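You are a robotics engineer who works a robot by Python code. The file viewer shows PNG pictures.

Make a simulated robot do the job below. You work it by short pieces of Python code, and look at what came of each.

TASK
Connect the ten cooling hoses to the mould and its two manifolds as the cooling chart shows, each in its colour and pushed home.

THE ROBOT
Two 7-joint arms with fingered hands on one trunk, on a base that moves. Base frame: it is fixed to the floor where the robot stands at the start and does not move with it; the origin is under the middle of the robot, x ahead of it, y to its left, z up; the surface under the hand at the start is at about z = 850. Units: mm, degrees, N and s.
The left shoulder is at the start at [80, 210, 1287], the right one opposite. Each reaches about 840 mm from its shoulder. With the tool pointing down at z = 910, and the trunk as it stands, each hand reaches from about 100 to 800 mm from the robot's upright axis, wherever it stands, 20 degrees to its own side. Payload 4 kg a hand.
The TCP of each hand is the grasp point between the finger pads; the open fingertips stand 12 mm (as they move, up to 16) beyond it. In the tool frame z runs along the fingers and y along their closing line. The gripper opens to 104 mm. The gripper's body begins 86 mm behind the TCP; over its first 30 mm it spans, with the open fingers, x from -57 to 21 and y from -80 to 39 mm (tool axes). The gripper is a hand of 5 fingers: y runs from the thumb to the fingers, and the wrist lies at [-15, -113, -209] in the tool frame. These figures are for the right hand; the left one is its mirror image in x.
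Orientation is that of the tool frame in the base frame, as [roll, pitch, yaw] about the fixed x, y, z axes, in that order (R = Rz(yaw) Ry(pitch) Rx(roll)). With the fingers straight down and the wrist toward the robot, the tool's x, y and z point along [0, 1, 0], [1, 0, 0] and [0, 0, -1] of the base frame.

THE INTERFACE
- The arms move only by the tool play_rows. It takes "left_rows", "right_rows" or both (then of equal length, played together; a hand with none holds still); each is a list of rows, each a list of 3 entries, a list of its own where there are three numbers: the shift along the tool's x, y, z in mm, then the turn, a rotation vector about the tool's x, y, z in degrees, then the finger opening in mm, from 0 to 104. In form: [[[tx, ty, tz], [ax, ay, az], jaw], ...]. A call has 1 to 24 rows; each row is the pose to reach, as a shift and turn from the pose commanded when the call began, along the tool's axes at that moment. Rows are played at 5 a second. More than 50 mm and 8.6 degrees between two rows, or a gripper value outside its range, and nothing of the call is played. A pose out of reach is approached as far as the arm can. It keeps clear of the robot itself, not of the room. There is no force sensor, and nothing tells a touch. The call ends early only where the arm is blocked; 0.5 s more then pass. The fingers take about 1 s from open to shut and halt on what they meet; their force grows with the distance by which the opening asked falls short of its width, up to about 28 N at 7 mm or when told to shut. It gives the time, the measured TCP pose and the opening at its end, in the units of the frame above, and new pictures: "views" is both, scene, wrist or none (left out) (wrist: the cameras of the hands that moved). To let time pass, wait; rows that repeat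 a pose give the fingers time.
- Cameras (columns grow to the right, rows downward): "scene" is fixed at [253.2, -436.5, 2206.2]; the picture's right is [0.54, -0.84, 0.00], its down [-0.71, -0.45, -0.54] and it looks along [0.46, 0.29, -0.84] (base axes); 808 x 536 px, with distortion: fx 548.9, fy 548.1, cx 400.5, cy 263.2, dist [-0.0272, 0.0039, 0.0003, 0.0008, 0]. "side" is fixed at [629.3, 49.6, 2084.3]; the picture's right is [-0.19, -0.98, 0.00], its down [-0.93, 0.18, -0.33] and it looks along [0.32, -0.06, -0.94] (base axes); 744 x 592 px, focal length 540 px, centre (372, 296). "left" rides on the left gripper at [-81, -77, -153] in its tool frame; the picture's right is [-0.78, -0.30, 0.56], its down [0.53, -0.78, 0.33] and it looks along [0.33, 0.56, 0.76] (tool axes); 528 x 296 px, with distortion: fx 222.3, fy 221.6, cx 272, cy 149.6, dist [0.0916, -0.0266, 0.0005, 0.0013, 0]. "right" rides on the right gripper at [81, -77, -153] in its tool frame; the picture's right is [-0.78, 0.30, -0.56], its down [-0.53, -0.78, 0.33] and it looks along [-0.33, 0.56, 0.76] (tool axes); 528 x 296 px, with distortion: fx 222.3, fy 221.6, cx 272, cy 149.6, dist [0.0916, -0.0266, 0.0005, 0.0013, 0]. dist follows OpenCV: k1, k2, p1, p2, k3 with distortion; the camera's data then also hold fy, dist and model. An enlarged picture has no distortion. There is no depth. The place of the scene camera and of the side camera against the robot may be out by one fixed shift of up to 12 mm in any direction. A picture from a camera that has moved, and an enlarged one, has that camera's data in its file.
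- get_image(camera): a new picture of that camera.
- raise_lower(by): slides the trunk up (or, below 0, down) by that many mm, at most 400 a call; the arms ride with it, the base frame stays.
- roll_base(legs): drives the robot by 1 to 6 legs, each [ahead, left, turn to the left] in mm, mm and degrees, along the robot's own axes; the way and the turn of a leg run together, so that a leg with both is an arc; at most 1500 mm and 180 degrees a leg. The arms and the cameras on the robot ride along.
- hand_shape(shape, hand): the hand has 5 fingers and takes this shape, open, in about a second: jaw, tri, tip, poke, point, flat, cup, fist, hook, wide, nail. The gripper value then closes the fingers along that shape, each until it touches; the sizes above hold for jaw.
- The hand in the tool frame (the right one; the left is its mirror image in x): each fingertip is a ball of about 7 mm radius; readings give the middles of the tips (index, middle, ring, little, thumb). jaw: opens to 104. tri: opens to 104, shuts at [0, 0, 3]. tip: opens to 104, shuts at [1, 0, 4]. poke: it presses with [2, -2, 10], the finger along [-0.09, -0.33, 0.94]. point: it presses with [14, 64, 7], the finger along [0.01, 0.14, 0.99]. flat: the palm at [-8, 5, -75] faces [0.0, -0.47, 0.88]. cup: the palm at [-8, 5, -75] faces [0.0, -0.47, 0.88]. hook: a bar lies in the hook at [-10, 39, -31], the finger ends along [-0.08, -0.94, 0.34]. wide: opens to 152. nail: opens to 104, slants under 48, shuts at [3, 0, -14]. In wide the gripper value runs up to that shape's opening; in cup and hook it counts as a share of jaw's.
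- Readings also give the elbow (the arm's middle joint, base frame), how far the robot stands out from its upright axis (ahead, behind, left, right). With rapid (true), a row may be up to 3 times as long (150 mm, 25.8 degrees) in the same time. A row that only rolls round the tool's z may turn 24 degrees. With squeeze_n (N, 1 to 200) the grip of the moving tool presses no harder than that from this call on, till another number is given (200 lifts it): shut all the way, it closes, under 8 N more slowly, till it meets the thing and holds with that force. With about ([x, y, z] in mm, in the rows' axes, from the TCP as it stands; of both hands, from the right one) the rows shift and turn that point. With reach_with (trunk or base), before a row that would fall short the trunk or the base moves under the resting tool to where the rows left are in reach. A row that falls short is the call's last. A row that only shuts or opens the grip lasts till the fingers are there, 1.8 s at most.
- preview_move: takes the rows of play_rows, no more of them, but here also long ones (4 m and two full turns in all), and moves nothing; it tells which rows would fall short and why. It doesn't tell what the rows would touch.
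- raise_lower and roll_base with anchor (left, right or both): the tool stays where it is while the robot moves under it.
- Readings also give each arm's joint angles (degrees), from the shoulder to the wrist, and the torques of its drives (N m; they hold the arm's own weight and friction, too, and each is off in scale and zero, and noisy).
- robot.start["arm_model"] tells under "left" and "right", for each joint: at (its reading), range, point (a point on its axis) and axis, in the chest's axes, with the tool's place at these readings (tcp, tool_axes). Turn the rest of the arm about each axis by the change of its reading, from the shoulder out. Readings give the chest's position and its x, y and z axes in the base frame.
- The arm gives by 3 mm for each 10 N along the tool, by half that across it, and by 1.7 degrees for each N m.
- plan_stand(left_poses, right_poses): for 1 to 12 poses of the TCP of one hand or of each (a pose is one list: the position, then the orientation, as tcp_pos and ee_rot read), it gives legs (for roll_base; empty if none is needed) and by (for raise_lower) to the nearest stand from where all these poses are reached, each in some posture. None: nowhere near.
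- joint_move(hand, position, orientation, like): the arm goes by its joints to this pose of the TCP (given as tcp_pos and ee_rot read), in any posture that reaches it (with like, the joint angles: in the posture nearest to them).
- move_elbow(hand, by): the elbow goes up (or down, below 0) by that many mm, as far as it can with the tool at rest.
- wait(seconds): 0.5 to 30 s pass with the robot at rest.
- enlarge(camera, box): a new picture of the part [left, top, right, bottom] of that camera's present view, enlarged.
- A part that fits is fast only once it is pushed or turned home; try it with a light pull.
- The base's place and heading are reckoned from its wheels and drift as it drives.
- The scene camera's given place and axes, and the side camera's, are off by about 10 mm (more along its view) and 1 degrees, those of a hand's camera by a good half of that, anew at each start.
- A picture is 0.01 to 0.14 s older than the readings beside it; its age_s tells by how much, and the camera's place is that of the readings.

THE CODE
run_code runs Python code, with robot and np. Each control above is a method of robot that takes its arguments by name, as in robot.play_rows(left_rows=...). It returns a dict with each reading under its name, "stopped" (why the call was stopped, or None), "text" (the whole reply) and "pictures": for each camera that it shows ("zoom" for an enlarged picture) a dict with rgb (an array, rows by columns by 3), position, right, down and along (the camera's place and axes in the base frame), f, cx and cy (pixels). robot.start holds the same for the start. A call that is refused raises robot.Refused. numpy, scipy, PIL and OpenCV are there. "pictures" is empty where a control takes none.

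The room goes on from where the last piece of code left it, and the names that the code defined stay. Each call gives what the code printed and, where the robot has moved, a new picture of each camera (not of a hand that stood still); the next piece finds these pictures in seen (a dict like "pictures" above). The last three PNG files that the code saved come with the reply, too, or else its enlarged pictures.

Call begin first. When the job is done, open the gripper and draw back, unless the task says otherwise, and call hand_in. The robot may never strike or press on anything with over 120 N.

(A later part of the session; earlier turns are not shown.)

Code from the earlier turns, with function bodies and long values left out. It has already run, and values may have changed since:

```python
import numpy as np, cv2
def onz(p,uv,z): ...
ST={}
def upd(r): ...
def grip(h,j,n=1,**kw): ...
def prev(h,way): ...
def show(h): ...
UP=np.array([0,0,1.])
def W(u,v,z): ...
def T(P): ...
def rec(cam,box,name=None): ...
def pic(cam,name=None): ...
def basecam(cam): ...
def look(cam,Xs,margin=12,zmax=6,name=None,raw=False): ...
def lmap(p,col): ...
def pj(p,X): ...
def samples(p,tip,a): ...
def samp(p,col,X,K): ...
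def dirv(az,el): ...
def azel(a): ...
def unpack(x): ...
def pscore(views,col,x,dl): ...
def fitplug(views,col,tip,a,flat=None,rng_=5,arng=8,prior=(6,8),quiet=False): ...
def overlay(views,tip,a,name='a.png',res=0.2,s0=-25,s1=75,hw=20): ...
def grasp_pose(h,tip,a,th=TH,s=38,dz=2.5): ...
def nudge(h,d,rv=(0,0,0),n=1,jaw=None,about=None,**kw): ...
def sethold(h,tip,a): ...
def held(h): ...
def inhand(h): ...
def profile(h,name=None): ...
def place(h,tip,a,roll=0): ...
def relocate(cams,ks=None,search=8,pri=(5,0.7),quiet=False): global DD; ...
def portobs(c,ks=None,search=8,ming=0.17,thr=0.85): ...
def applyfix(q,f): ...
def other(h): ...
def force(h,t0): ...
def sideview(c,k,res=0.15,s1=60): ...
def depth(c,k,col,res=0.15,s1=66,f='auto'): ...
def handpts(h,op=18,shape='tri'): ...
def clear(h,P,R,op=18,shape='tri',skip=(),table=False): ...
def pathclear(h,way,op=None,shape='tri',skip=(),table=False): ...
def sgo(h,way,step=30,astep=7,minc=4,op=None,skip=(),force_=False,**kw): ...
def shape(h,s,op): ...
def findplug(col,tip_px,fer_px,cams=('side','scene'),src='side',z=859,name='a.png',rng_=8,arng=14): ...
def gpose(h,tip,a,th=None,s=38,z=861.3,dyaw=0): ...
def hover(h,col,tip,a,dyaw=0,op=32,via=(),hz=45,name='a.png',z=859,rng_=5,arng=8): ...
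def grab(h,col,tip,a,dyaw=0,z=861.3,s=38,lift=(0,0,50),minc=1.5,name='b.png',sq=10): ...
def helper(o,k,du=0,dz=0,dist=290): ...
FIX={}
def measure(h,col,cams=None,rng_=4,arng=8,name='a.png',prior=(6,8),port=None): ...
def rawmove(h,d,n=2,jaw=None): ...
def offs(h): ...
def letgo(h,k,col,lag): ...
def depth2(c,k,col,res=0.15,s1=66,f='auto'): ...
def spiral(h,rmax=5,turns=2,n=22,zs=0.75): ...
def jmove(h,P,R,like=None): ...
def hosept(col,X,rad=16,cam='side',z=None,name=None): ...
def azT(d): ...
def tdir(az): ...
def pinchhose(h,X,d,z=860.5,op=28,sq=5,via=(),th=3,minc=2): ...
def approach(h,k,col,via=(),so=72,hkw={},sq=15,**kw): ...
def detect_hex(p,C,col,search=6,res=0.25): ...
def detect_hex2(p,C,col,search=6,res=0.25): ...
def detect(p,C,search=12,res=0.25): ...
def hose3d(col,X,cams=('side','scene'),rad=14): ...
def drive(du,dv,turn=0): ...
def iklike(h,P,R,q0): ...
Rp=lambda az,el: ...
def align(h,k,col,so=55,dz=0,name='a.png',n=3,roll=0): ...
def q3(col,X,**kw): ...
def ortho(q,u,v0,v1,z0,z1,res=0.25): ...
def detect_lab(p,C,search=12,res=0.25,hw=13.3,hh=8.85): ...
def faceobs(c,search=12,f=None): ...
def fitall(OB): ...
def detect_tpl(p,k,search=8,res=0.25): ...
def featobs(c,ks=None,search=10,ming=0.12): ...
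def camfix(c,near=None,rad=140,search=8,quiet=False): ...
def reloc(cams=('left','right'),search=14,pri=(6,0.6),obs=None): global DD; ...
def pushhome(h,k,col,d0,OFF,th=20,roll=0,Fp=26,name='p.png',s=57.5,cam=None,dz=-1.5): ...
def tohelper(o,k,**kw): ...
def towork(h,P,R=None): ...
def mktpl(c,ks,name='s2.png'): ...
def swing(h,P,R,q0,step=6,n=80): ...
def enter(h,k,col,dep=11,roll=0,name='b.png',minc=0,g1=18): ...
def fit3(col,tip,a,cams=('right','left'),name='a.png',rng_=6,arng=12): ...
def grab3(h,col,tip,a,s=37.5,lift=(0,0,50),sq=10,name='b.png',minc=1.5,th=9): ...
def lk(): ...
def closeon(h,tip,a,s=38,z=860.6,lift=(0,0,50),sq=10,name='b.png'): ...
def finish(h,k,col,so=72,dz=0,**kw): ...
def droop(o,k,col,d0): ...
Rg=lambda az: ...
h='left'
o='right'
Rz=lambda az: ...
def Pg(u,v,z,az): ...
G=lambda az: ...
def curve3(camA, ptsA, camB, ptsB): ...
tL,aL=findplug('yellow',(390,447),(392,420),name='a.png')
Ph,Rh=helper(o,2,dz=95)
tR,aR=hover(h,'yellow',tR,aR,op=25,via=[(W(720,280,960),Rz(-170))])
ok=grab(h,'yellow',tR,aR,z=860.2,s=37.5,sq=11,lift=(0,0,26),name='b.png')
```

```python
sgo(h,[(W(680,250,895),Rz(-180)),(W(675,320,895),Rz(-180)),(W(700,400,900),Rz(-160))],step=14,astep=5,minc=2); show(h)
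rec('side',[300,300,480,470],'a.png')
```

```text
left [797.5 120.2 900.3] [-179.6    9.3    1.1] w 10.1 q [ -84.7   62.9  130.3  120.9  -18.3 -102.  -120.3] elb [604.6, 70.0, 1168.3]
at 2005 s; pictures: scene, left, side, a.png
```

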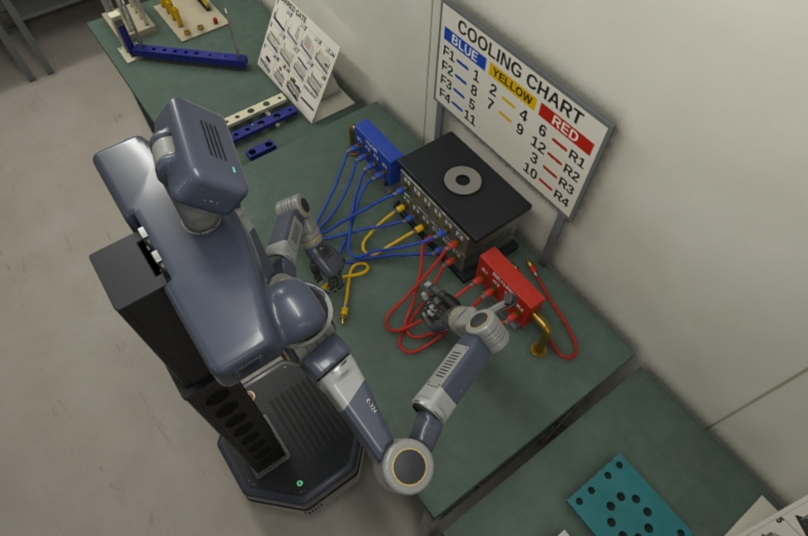

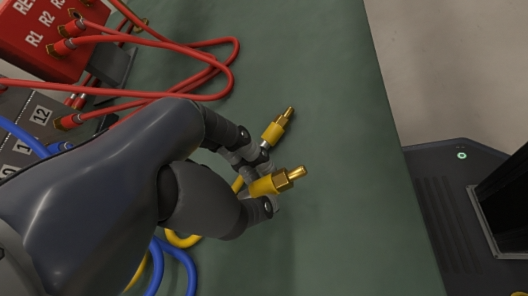

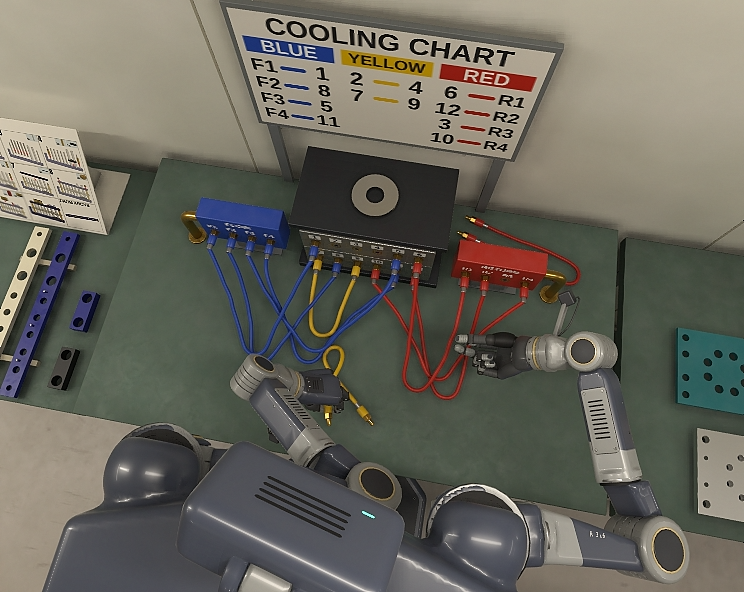

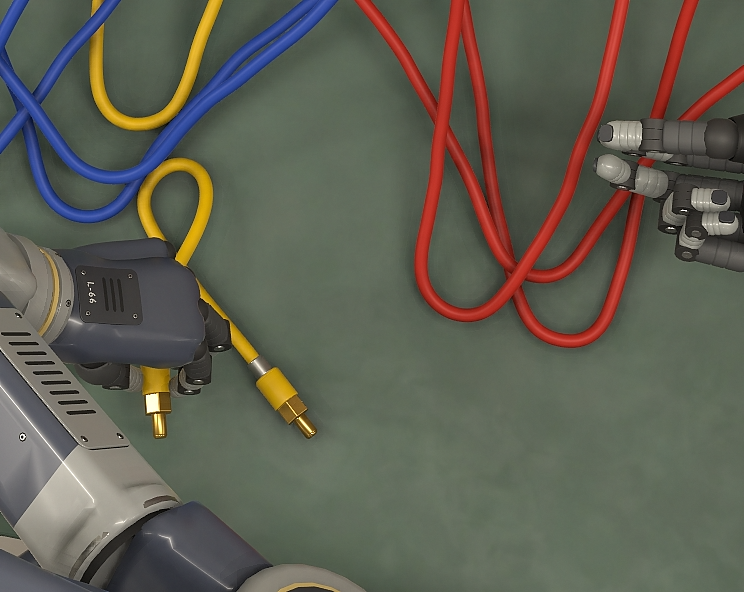

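```python
sgo(h,[(W(735,425,950),Rz(-128)),(W(790,440,995),Rz(-82))],step=18,astep=6); show(h); print(ST[h+'_fingertips'])
rec('side',[260,280,440,450],'a.png')
```

```text
left [895.3 122.9 995.8] [179.4   9.   78.9] w 11.1 q [-97.7  86.  121.2 135.9 -27.  -49.9 -51.3] elb [534.8, 70.6, 1283.8]
[[-9.1, 12.2, 5.3], [7.8, 14.9, 3.1], [25.3, -5.0, -66.4], [37.6, -5.2, -71.8], [0.2, -15.1, 3.5]]
at 2009 s; pictures: scene, left, side, a.png
```

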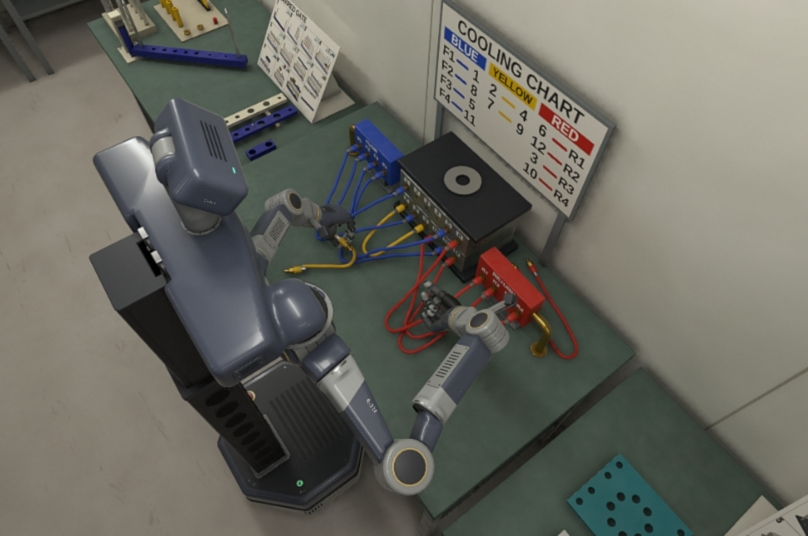

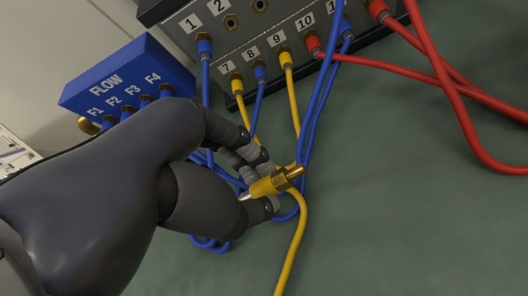

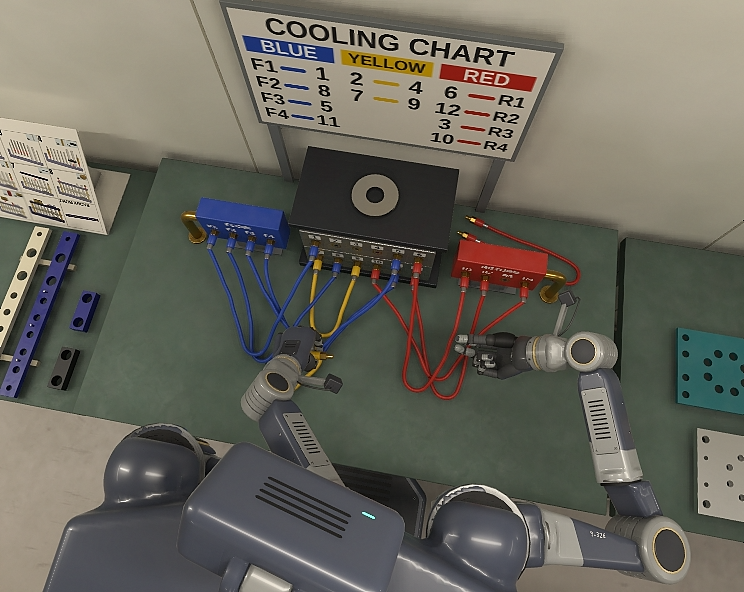

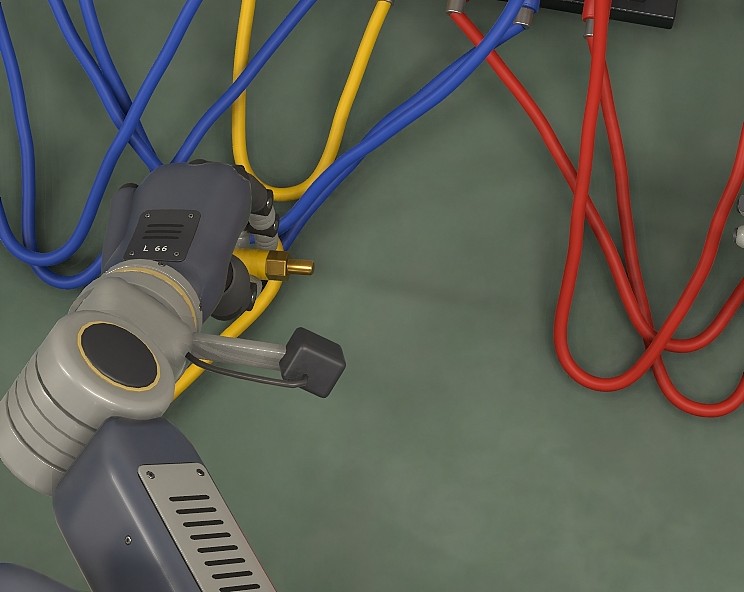

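```python
sgo(h,[(W(860,445,1003),Rz(-45)),(W(912,445,1000),Rz(-2))],step=18,astep=6); show(h)
FIX.clear(); grip(h,0,1,squeeze_n=14); measure(h,'yellow',port=2); print(ST[h+'_fingertips'])
```

```text
Traceback (most recent call last):
  File "code254", line 1, in <module>
    sgo(h,[(W(860,445,1003),Rz(-45)),(W(912,445,1000),Rz(-2))],step=18,astep=6); show(h)
    ~~~^^^^^^^^^^^^^^^^^^^^^^^^^^^^^^^^^^^^^^^^^^^^^^^^^^^^^^^^^^^^^^^^^^^^^^^^
RuntimeError: reach: left hand would fall short: row 1 (row 1: the arm would meet the robot's body; short by 28.0 mm and 14.0 degrees; another posture of the arm reaches the last pose; with reach_with the robot looks for a place from which the rows are in reach)
at 2009 s; pictures: scene, side
```

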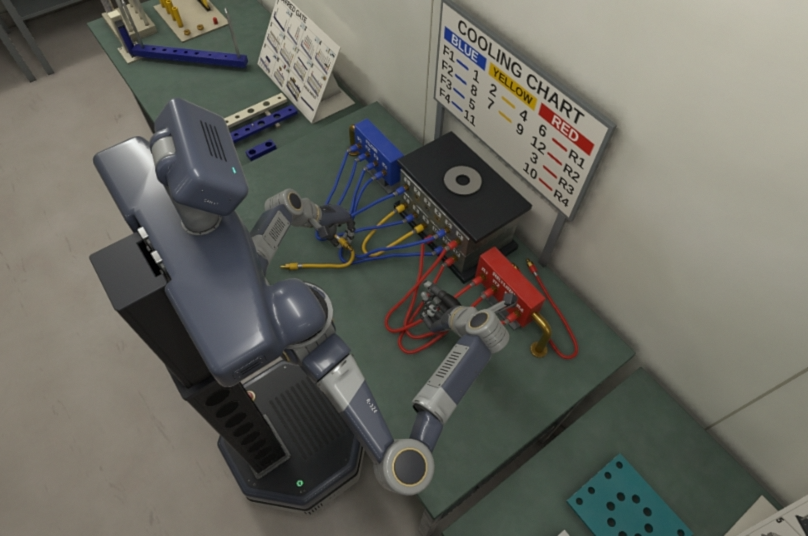

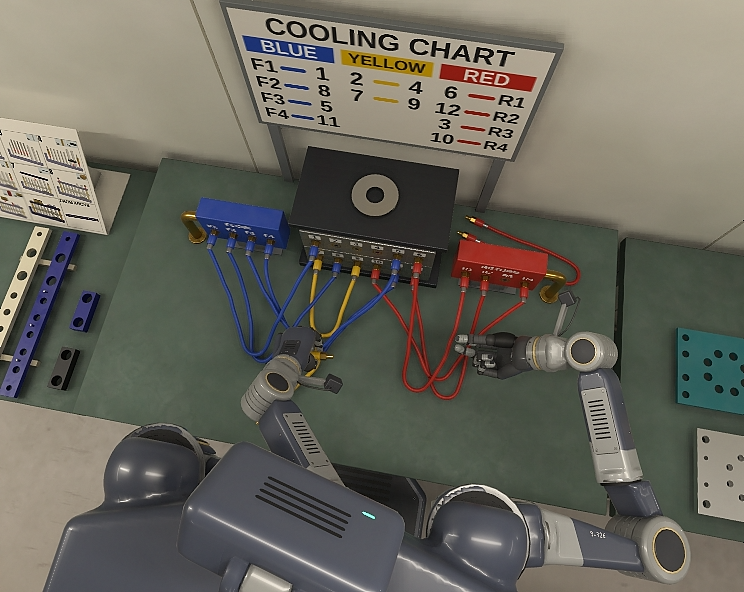

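```python
upd(robot.move_elbow(hand=h,by=-190)); show(h)
sgo(h,[(W(860,445,1003),Rz(-45))],step=18,astep=6); show(h)
sgo(h,[(W(912,445,1000),Rz(-2))],step=18,astep=6); show(h)
FIX.clear(); grip(h,0,1,squeeze_n=14); measure(h,'yellow',port=2); print(ST[h+'_fingertips'])
```

```text
left [895.  122.9 995. ] [179.6   9.   79.2] w 11.2 q [-103.5   76.1  116.7  136.1  -31.1  -55.7  -37.7] elb [512.1, 92.9, 1227.6]
Traceback (most recent call last):
  File "code255", line 2, in <module>
    sgo(h,[(W(860,445,1003),Rz(-45))],step=18,astep=6); show(h)
    ~~~^^^^^^^^^^^^^^^^^^^^^^^^^^^^^^^^^^^^^^^^^^^^^^^
RuntimeError: reach: left hand would fall short: row 1 (row 1: the arm would meet the robot's body; short by 42.0 mm and 22.0 degrees; another posture of the arm reaches the last pose; with reach_with the robot looks for a place from which the rows are in reach)
at 2010 s; pictures: scene, side
```

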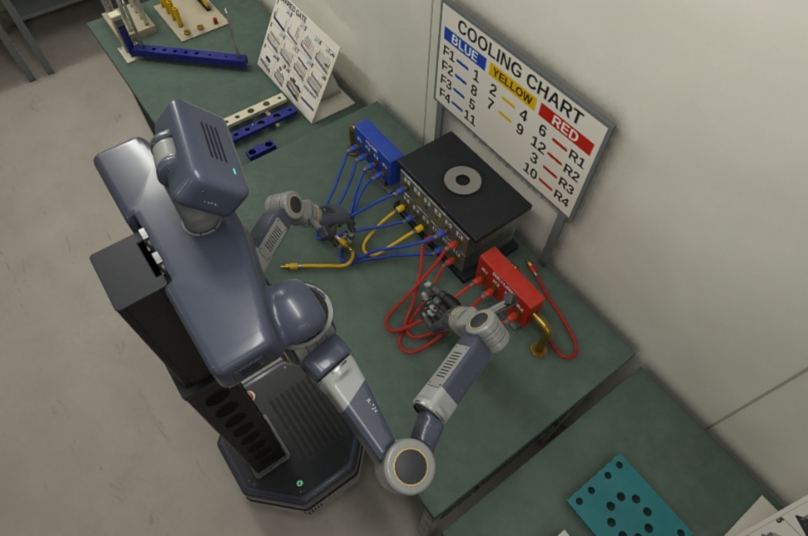

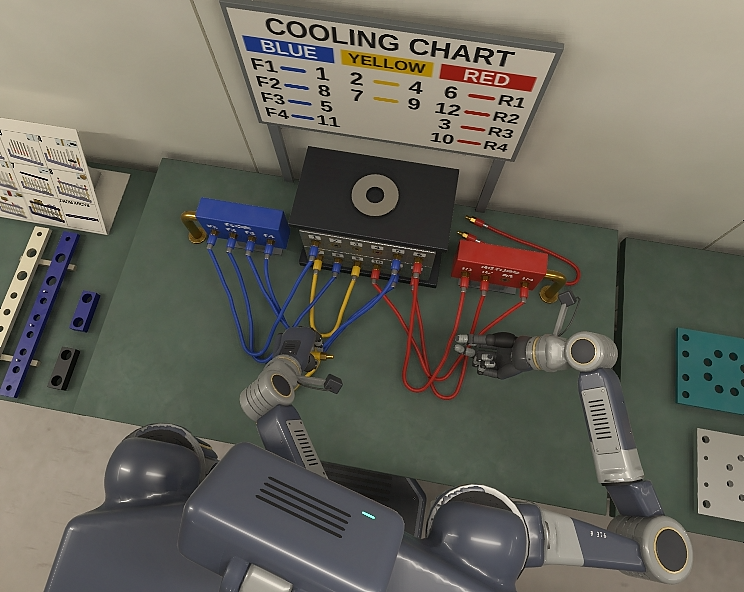

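```python
for w in ([(W(880,490,1003),Rz(-84),None)],[(W(890,490,1003),Rz(-84),None),(W(900,470,1003),Rz(-45),None),(W(915,445,1000),Rz(-2),None)]):
    print(prev(h,w)[:200])
sgo(h,[(W(885,490,1008),Rz(-84))],step=18,astep=6); show(h)
upd(robot.move_elbow(hand=h,by=-170)); show(h)
print(prev(h,[(W(900,470,1003),Rz(-45),None),(W(915,445,1000),Rz(-2),None)])[:200]); print(ST[h+'_fingertips'])
```

```text
every row is in reach
left fingertips at the last pose, as now bent (base frame): [[1004.0, 143.0, 1000.0], [1009.0, 159.0, 1000.0], [998.0, 190.0, 1065.0], [1001.0, 202.0, 1068.0], [980.0, 158.0, 100
every row is in reach
left fingertips at the last pose, as now bent (base frame): [[1026.0, 108.0, 997.0], [1011.0, 115.0, 997.0], [979.0, 109.0, 1062.0], [967.0, 113.0, 1065.0], [1008.0, 87.0, 998.0]
left [1002.8  134.6 1009.9] [179.9   9.2  76.7] w 11.0 q [-71.8  70.9 101.1 122.8 -34.3 -72.5 -48.7] elb [657.9, 49.9, 1199.2]
left [1004.1  133.1 1009.9] [180.    9.1  76.8] w 10.9 q [-71.3  29.4  76.8 122.6 -16.6 -90.5 -10.6] elb [664.4, 188.0, 1030.7]
every row is in reach
left fingertips at the last pose, as now bent (base frame): [[1025.0, 112.0, 995.0], [1008.0, 118.0, 996.0], [977.0, 111.0, 1060.0], [965.0, 116.0, 1063.0], [1007.0, 91.0, 996.0]
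[[-8.5, 13.3, 4.9], [8.6, 11.6, 3.0], [25.3, -5.0, -66.4], [37.6, -5.2, -71.8], [-0.2, -13.3, 3.2]]
at 2014 s; pictures: scene, left, side
```

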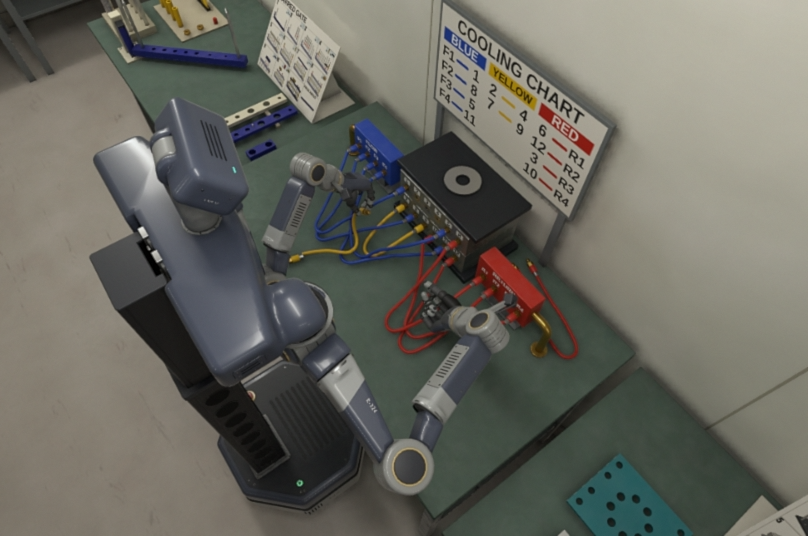

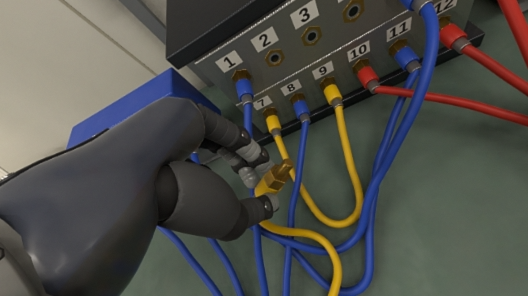

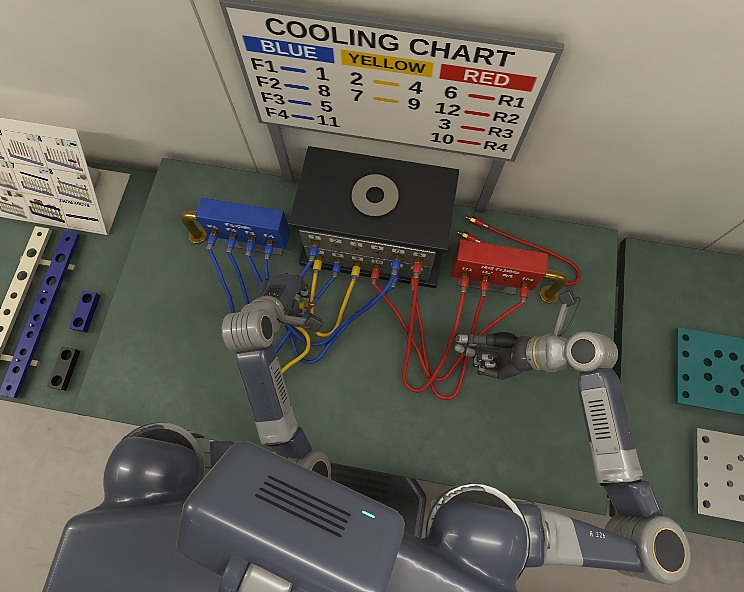

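```python
sgo(h,[(W(850,420,965),Rz(-55)),(W(845,355,905),Rz(-20))],step=20,astep=7,minc=2); show(h); print(ST[h+'_fingertips'])
rec('left',[170,90,400,260],'a.png')
```

```text
left [914.8  27.1 905.4] [179.8   9.1 141. ] w 0.3 q [-92.   30.5  58.4  85.8 -64.9 -99.2  97.6] elb [616.0, 205.9, 1029.5]
[[-8.7, 5.4, 3.3], [8.8, 8.8, 2.8], [25.7, -7.7, -56.4], [36.4, -8.2, -63.5], [0.0, -6.7, 3.0]]
at 2018 s; pictures: scene, left, side, a.png
```

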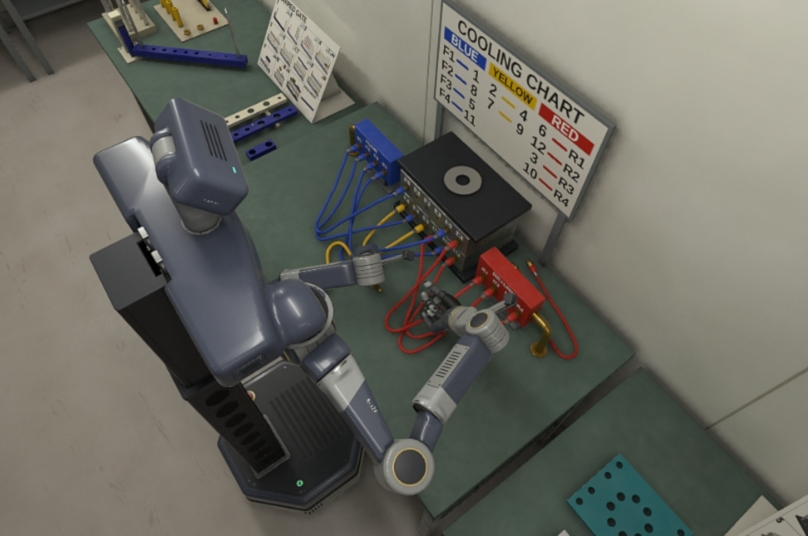

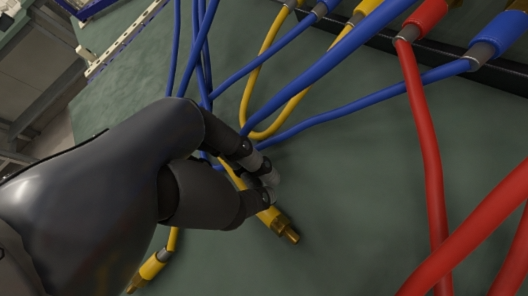

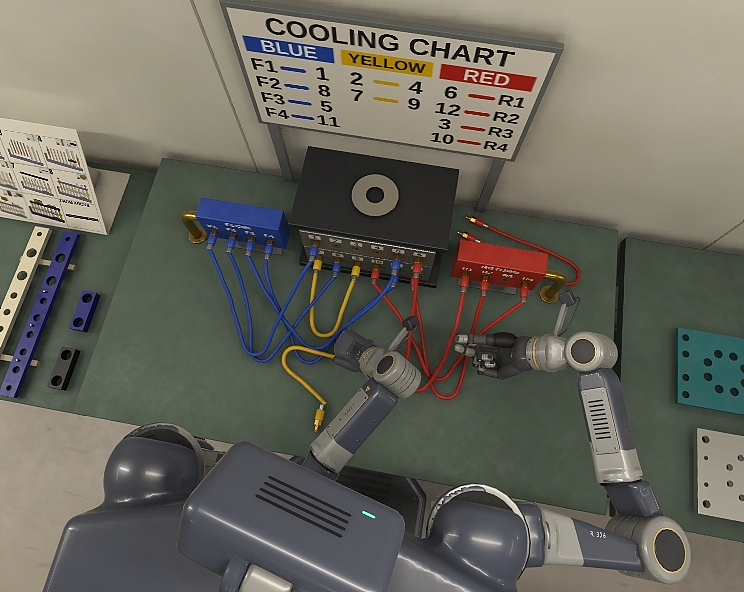

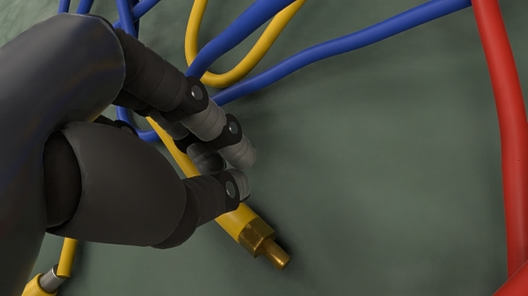

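```python
cl=basecam('left'); tp=(170+287*230/528, 90+ (265-0)*230/528+ (170-296*230/528)/2*0)
grip(h,27,2); nudge(h,W(0,0,25),n=2)
sgo(h,[(W(830,375,935),Rz(-90))]); show(h)
rec('side',[260,300,440,450],'b.png')
```

```text
left [910.4  48.8 935.5] [179.9   9.1  71.2] w 27.5 q [-86.4  -4.5  49.  117.6 -13.1 -80.2  40.2] elb [676.7, 368.7, 996.7]
at 2023 s; pictures: scene, left, side, b.png
```

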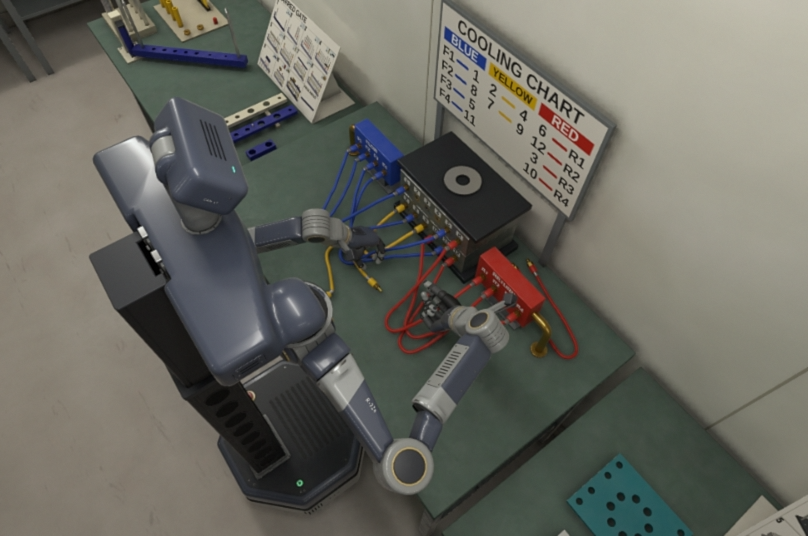

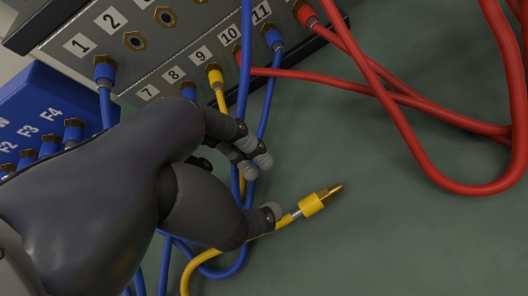

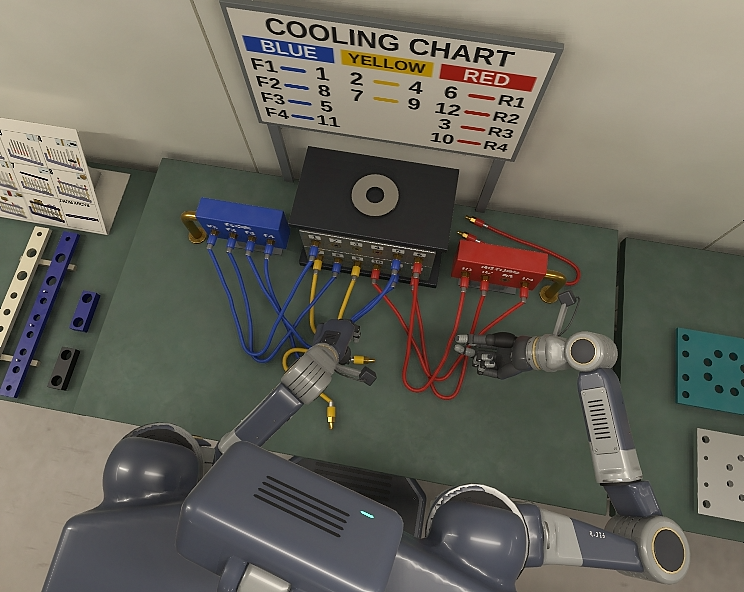

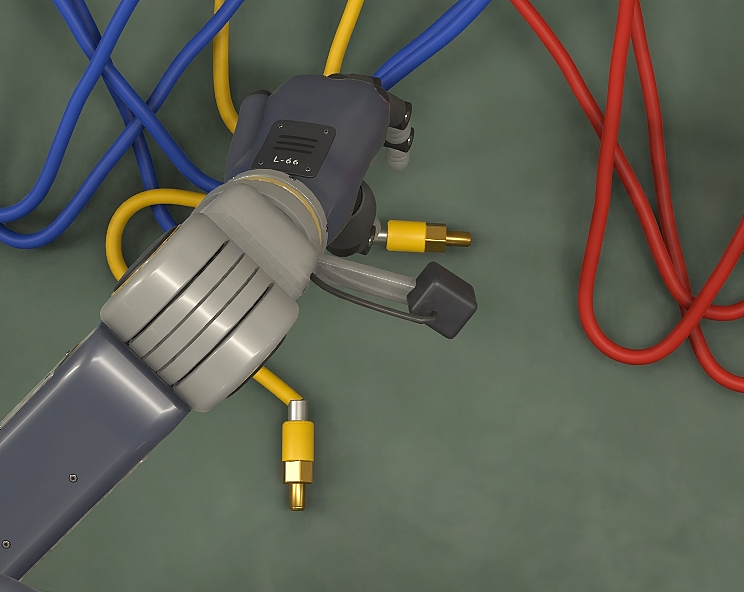

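```python
tR,aR=findplug('yellow',(344,186),(291,217),cams=('left','side','scene'),src='left',name='c.png'); print(T(tR),azT(aR))
tR,aR=hover(h,'yellow',tR,aR,op=27); print(T(tR),azT(aR)); show(h)
P,R=gpose(h,tR,aR)
print(prev(h,[(P,R,None),(P+UP*50,R,None),(W(850,400,985),Rz(-45),None),(W(912,445,1000),Rz(-2),None),(W(1010,445,1000),Rz(0),None)])[:200])
```

```text
plug tip [829.1 319.9 859. ] az -83.0 el -0.0 sd [0.1 0.1 0.1 0.2 0.3] [('left', 60, 0.11), ('side', 60, 0.19), ('scene', 30, 0.42)]
[829.1 319.9 859. ] -83.03628955593231
plug tip [829.4 319.8 859. ] az -83.4 el -0.0 sd [0.1 0.1 0.1 0.3 0.3] [('left', 53, 0.15)]
[829.4 319.8 859. ] -83.39746212117024
left [898.2  34.2 905.1] [-179.9    8.9   78.2] w 27.5 q [-88.8  -4.6  43.6 111.7 -21.3 -79.2  54.8] elb [681.0, 371.0, 997.0]
every row is in reach
left fingertips at the last pose, as now bent (base frame): [[1118.0, 85.0, 997.0], [1102.0, 91.0, 995.0], [1069.0, 74.0, 1050.0], [1057.0, 77.0, 1056.0], [1096.0, 49.0, 997.0]]
at 2024 s; pictures: scene, left, side, c.png, a.png
```

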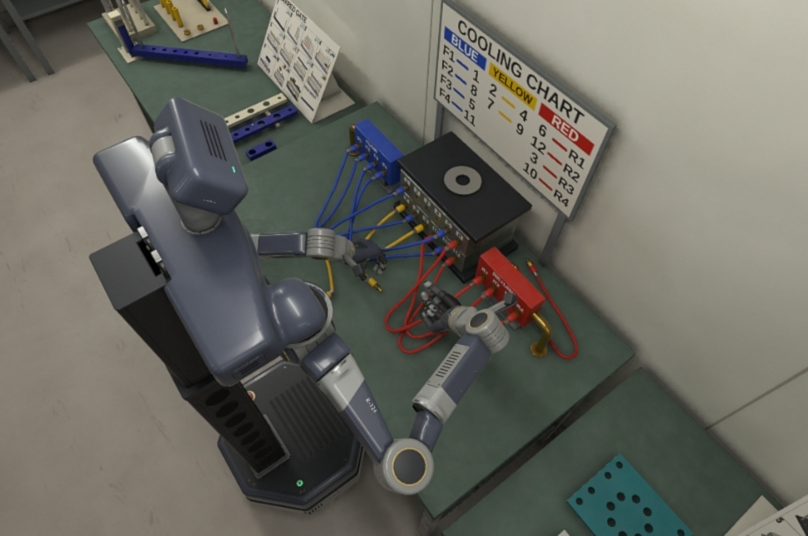

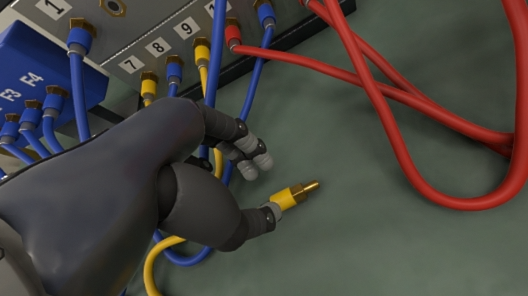

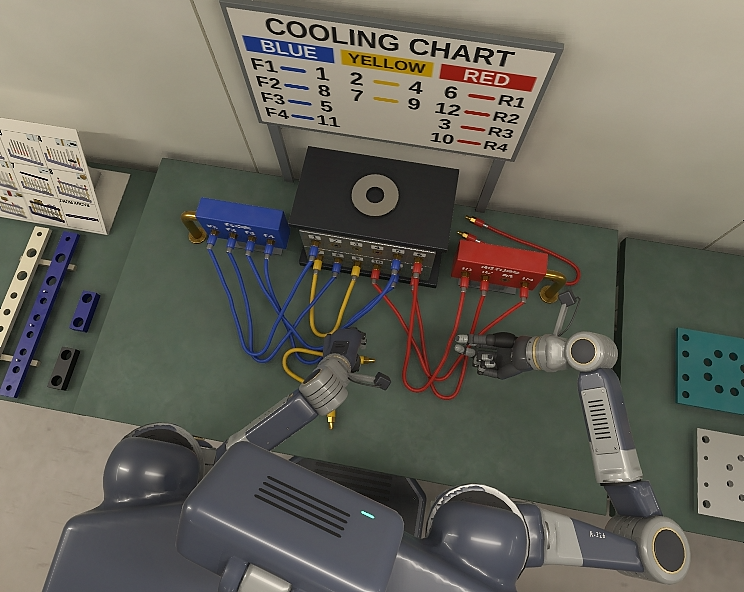

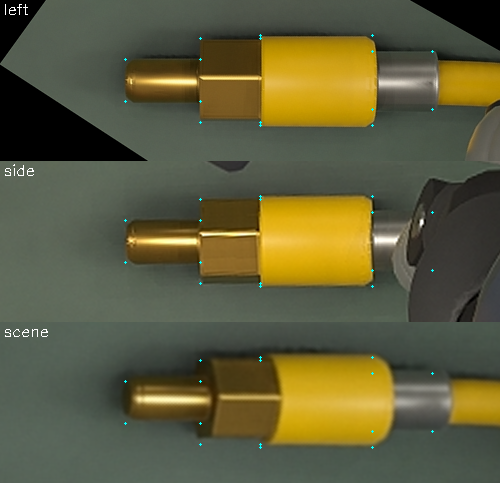

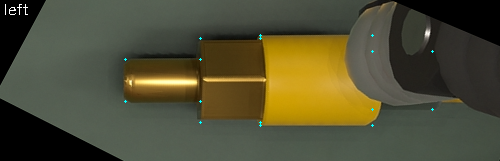

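```python
ok=grab(h,'yellow',tR,aR,z=860.0,s=38,sq=11,lift=(-10,0,50),name='b.png'); print(ok)
if ok and ST[h+'_gripper_width']>11.5:
    sgo(h,[(W(840,395,985),Rz(-45)),(W(912,445,1000),Rz(-2))],step=24,astep=7); show(h)
    FIX.clear(); grip(h,0,1,squeeze_n=14); measure(h,'yellow',port=2); print(ST[h+'_fingertips'])
```

```text
at [826.  356.7 863.1] err [-1.1  1.4 -3.1]
  width 13.4 11.9 [[-9.3, 11.6, 4.8], [8.0, 12.7, 4.1], [0.8, -15.6, 2.9]]
True
left [1012.1   82.1 1001. ] [179.9   8.9 158.6] w 12.0 q [ -67.6   44.7   52.2   87.   -76.5 -104.7   85.9] elb [681.4, 129.6, 1070.5]
  fix left [-0.4  0.2 -0.5] [-0.04, -0.12, -0.22] l1 p2 l2 p3 l3 l7 l8 l9 l10 res 0.12
  fix right [-0.9  0.1 -1. ] [-0.01, 0.09, -0.17] l1 p2 l2 p3 l3 p4 l4 l5 l7 res 0.09
plug tip [950.3 438.5 996.6] az -7.6 el -2.8 sd [0.1 0.2 0.2 0.5 0.7] [('left', 38, 0.07), ('right', 36, 0.19)]
   sleeve mid in tool [1.1 0.5 2.7] tilt 11.7 yaw -5.7 w 11.1
   tip-port [-89.2  -7.    2.2]
[[-9.6, 10.9, 4.0], [7.9, 12.8, 3.3], [25.0, -5.2, -66.4], [36.4, -5.7, -70.8], [0.8, -15.6, 2.9]]
at 2034 s; pictures: scene, left, side, b.png, a.png
```

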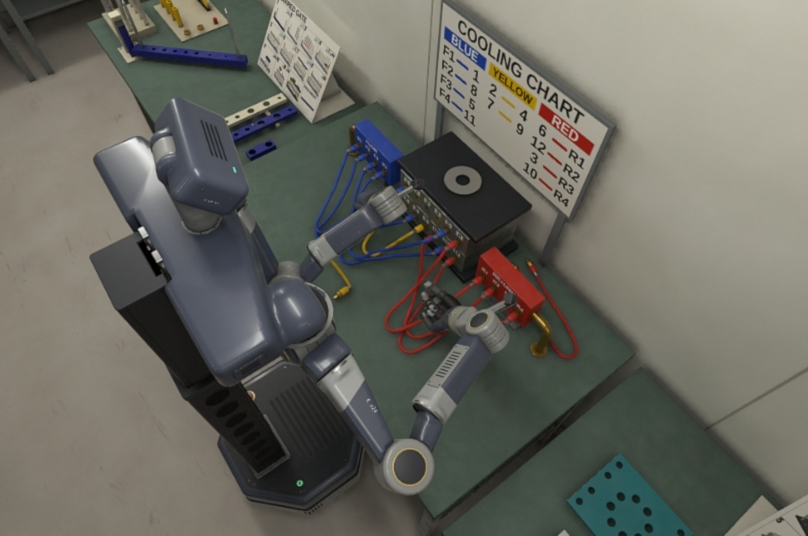

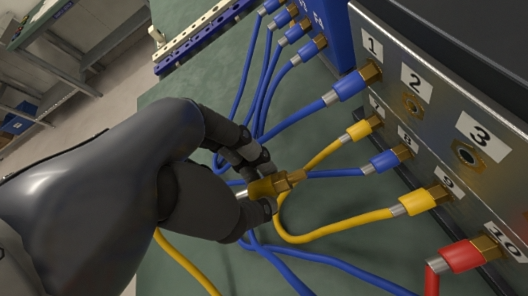

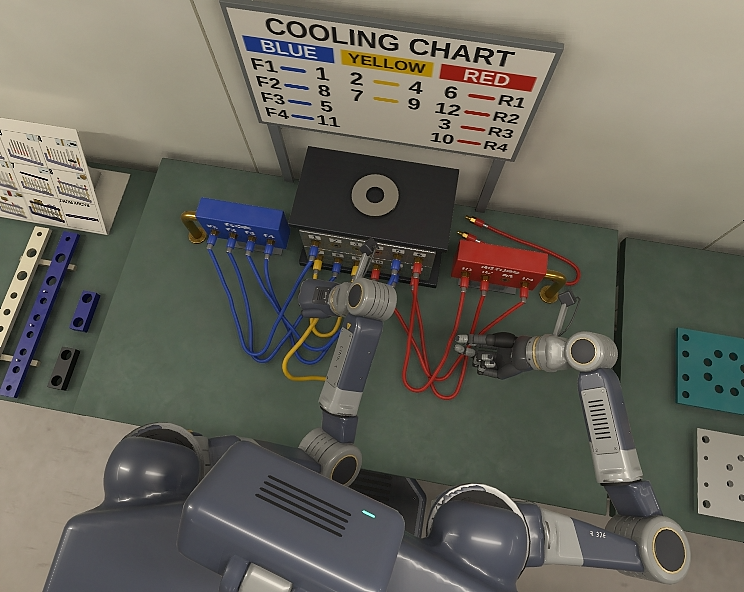

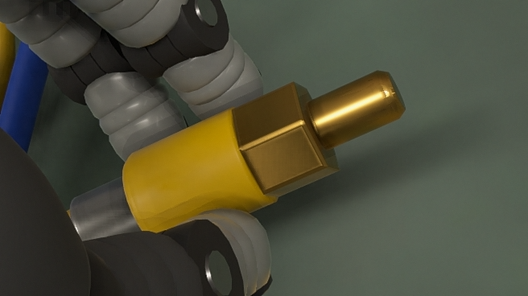

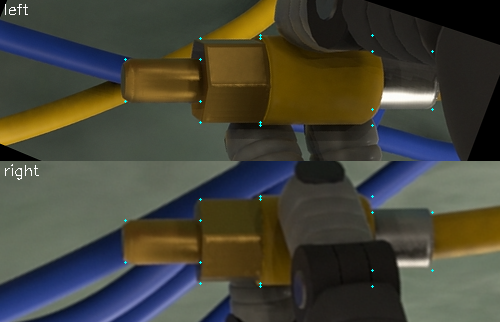

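```python
d=finish(h,2,'yellow',so=76); print('result',d); show(h)
```

```text
fix left [ 0.2 -0.4  0.2] [0.01, -0.15, -0.14] l1 p2 l2 p3 l3 l7 l8 l9 res 0.10
  fix right [-0.9  0.1 -0.8] [-0.01, 0.1, -0.13] l1 p2 l2 p3 l3 p4 l4 l5 l7 res 0.07
plug tip [963.8 446.6 993.1] az 0.8 el 1.1 sd [0.1 0.1 0.3 0.4 0.7] [('left', 37, 0.07), ('right', 35, 0.16)]
   sleeve mid in tool [-0.9 -0.6  2.8] tilt 10.8 yaw -4.6 w 12.4
   tip-port [-75.7   1.2  -1.3]
  clear (2.5, 1)
plug tip [1021.9  446.1  993.5] az 0.0 el -1.1 sd [0.1 0.1 0.2 0.4 0.4] [('left', 31, 0.07), ('right', 35, 0.19)]
  at gap: err [ 0.4  0.7 -0.9] read-pred [1.6 1.7 0. ] nf 10
  gap 2.8 dz 0.1
  tap 0 depth 4.7 [ 1.3 -0.8  0.3]
  enter [(9.8, 7.7, 4, -1, 2), (12.8, 11.6, 5, -2, 2), (14.8, 12.8, 7, -2, 3), (16.8, 12.9, 9, -2, 3), (18.8, 14.2, 12, -3, 3)] depth 10.7
  released depth 10.3
  droop -1.7
  pinch err [-0.9  1.8  1. ] w 8.4 [[-0.3, 9.5, 4.0], [-0.4, -11.0, 1.7]] [-0.5 -1.4  0.7]
     ('push', [16.8, 0.4, -0.5], [6.4, 2.2, 1.2], [25.0, -5.0, 5.0], 10.4)
     ('wig', 10.1, [19.0, -0.0, 2.0])
     ('push', [20.8, 0.4, -0.5], [9.9, 1.5, 1.7], [25.0, 1.0, 3.0], 15.5)
   [[-1.0, 9.1, 4.0], [4.6, -8.4, 1.7]]
  DEPTH 2 15.7 15.4
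result 15.699999999999896
left [1050.8   69.9 1059.1] [-180.    20.2  160.9] w 23.2 q [-64.9  50.5  48.9  87.6 -80.8 -99.8  88.9] elb [690.6, 109.7, 1092.7]
at 2068 s; pictures: scene, left, side, a.png, b.png, p.png
```

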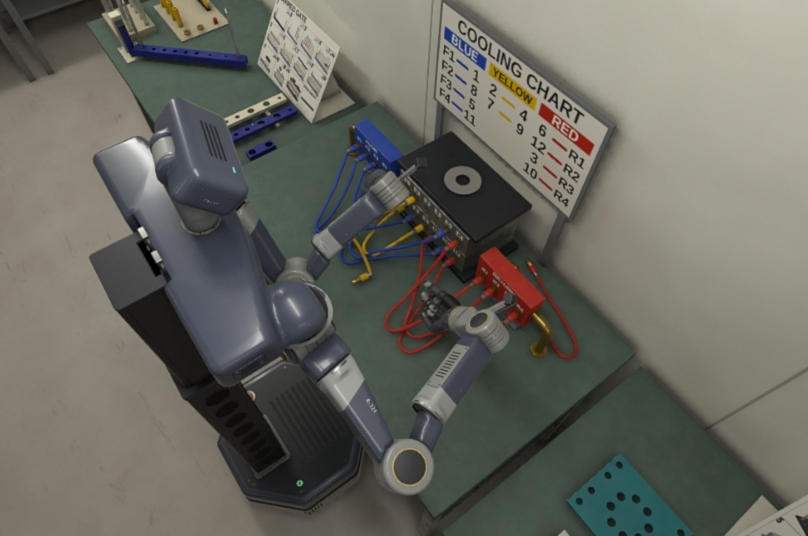

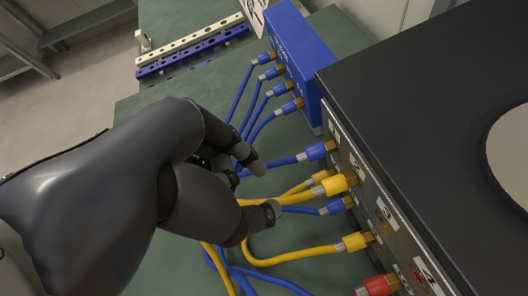

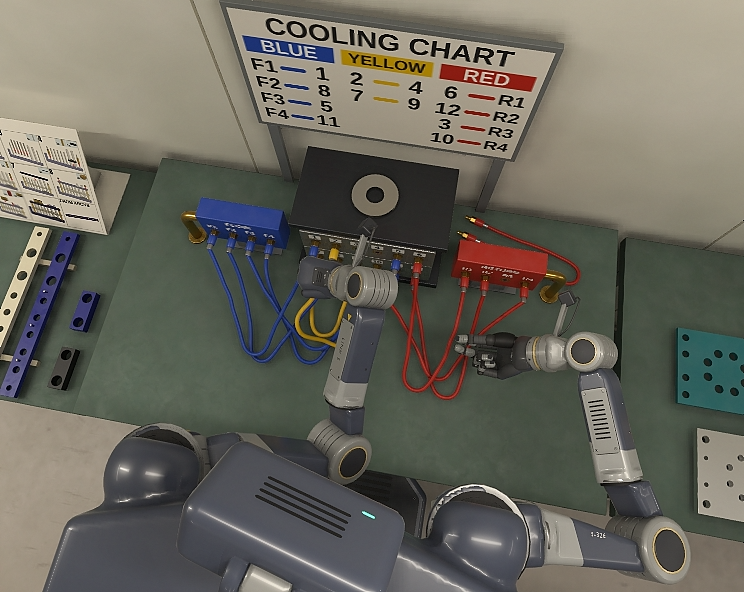

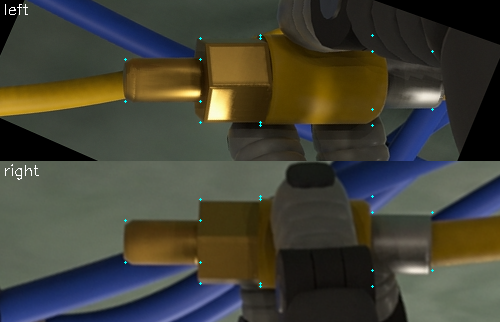

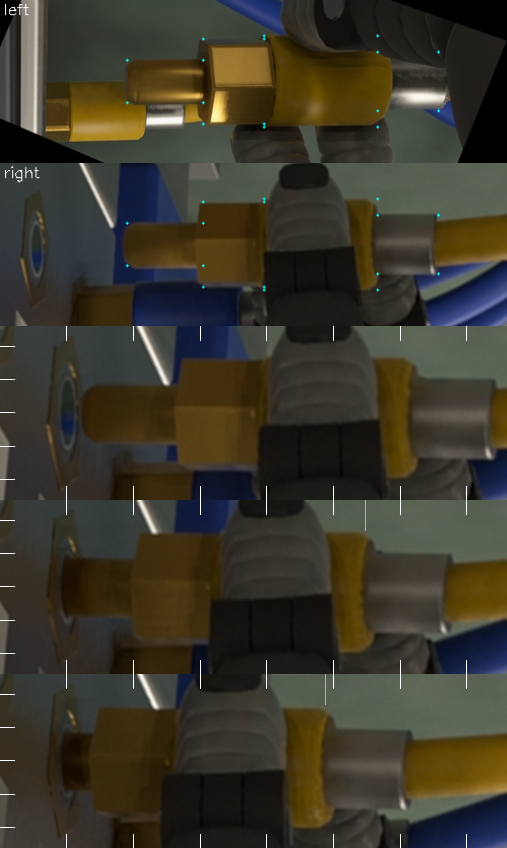

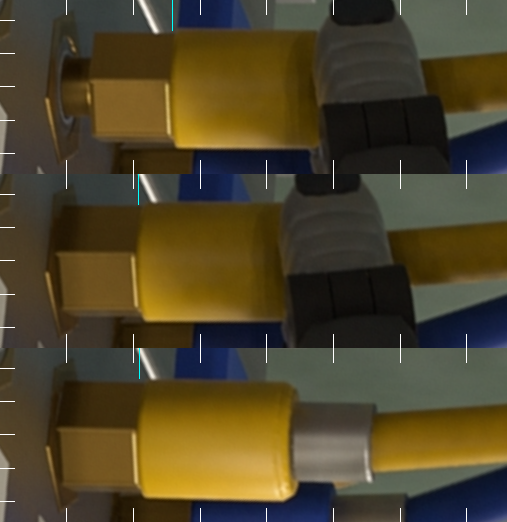

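```python
k=4
sgo(h,[(W(880,440,1085),Rz(-10))]); shape(h,'tri',27)
sgo(h,[(W(850,450,1040),Rz(-90)),(W(820,440,1010),Rz(-160))]); show(h)
Ph,Rh=helper(o,4,dz=105); sgo(o,[(Ph,Rh)]); show(o)
tL,aL=findplug('yellow',(351,282),(371,275),cams=('scene','left','side'),src='scene',name='c.png'); print(T(tL),azT(aL))
rec('scene',[310,190,450,310],'a.png')
```

```text
left [ 923.8  111.7 1010.9] [-179.8    9.1    1.2] w 27.1 q [   7.5   19.4   -7.3  111.3   45.3 -115.5  -41.5] elb [765.1, 317.5, 1003.4]
right [ 815.6 -247.5 1090.3] [-94.8   0.  -19. ] w 21.6 q [ 84.9  73.1 -86.7  85.6 120.9 -91.2  91.3] elb [457.4, -341.2, 1205.4]
plug tip [777.8 390.7 859.6] az 174.4 el -0.1 sd [0.1 0.1 0.2 0.2 0.3] [('scene', 52, 0.28), ('left', 60, 0.25), ('side', 60, 0.22)]
[777.8 390.7 859.6] 174.38985419758296
at 2078 s; pictures: scene, right, left, side, c.png, a.png
```

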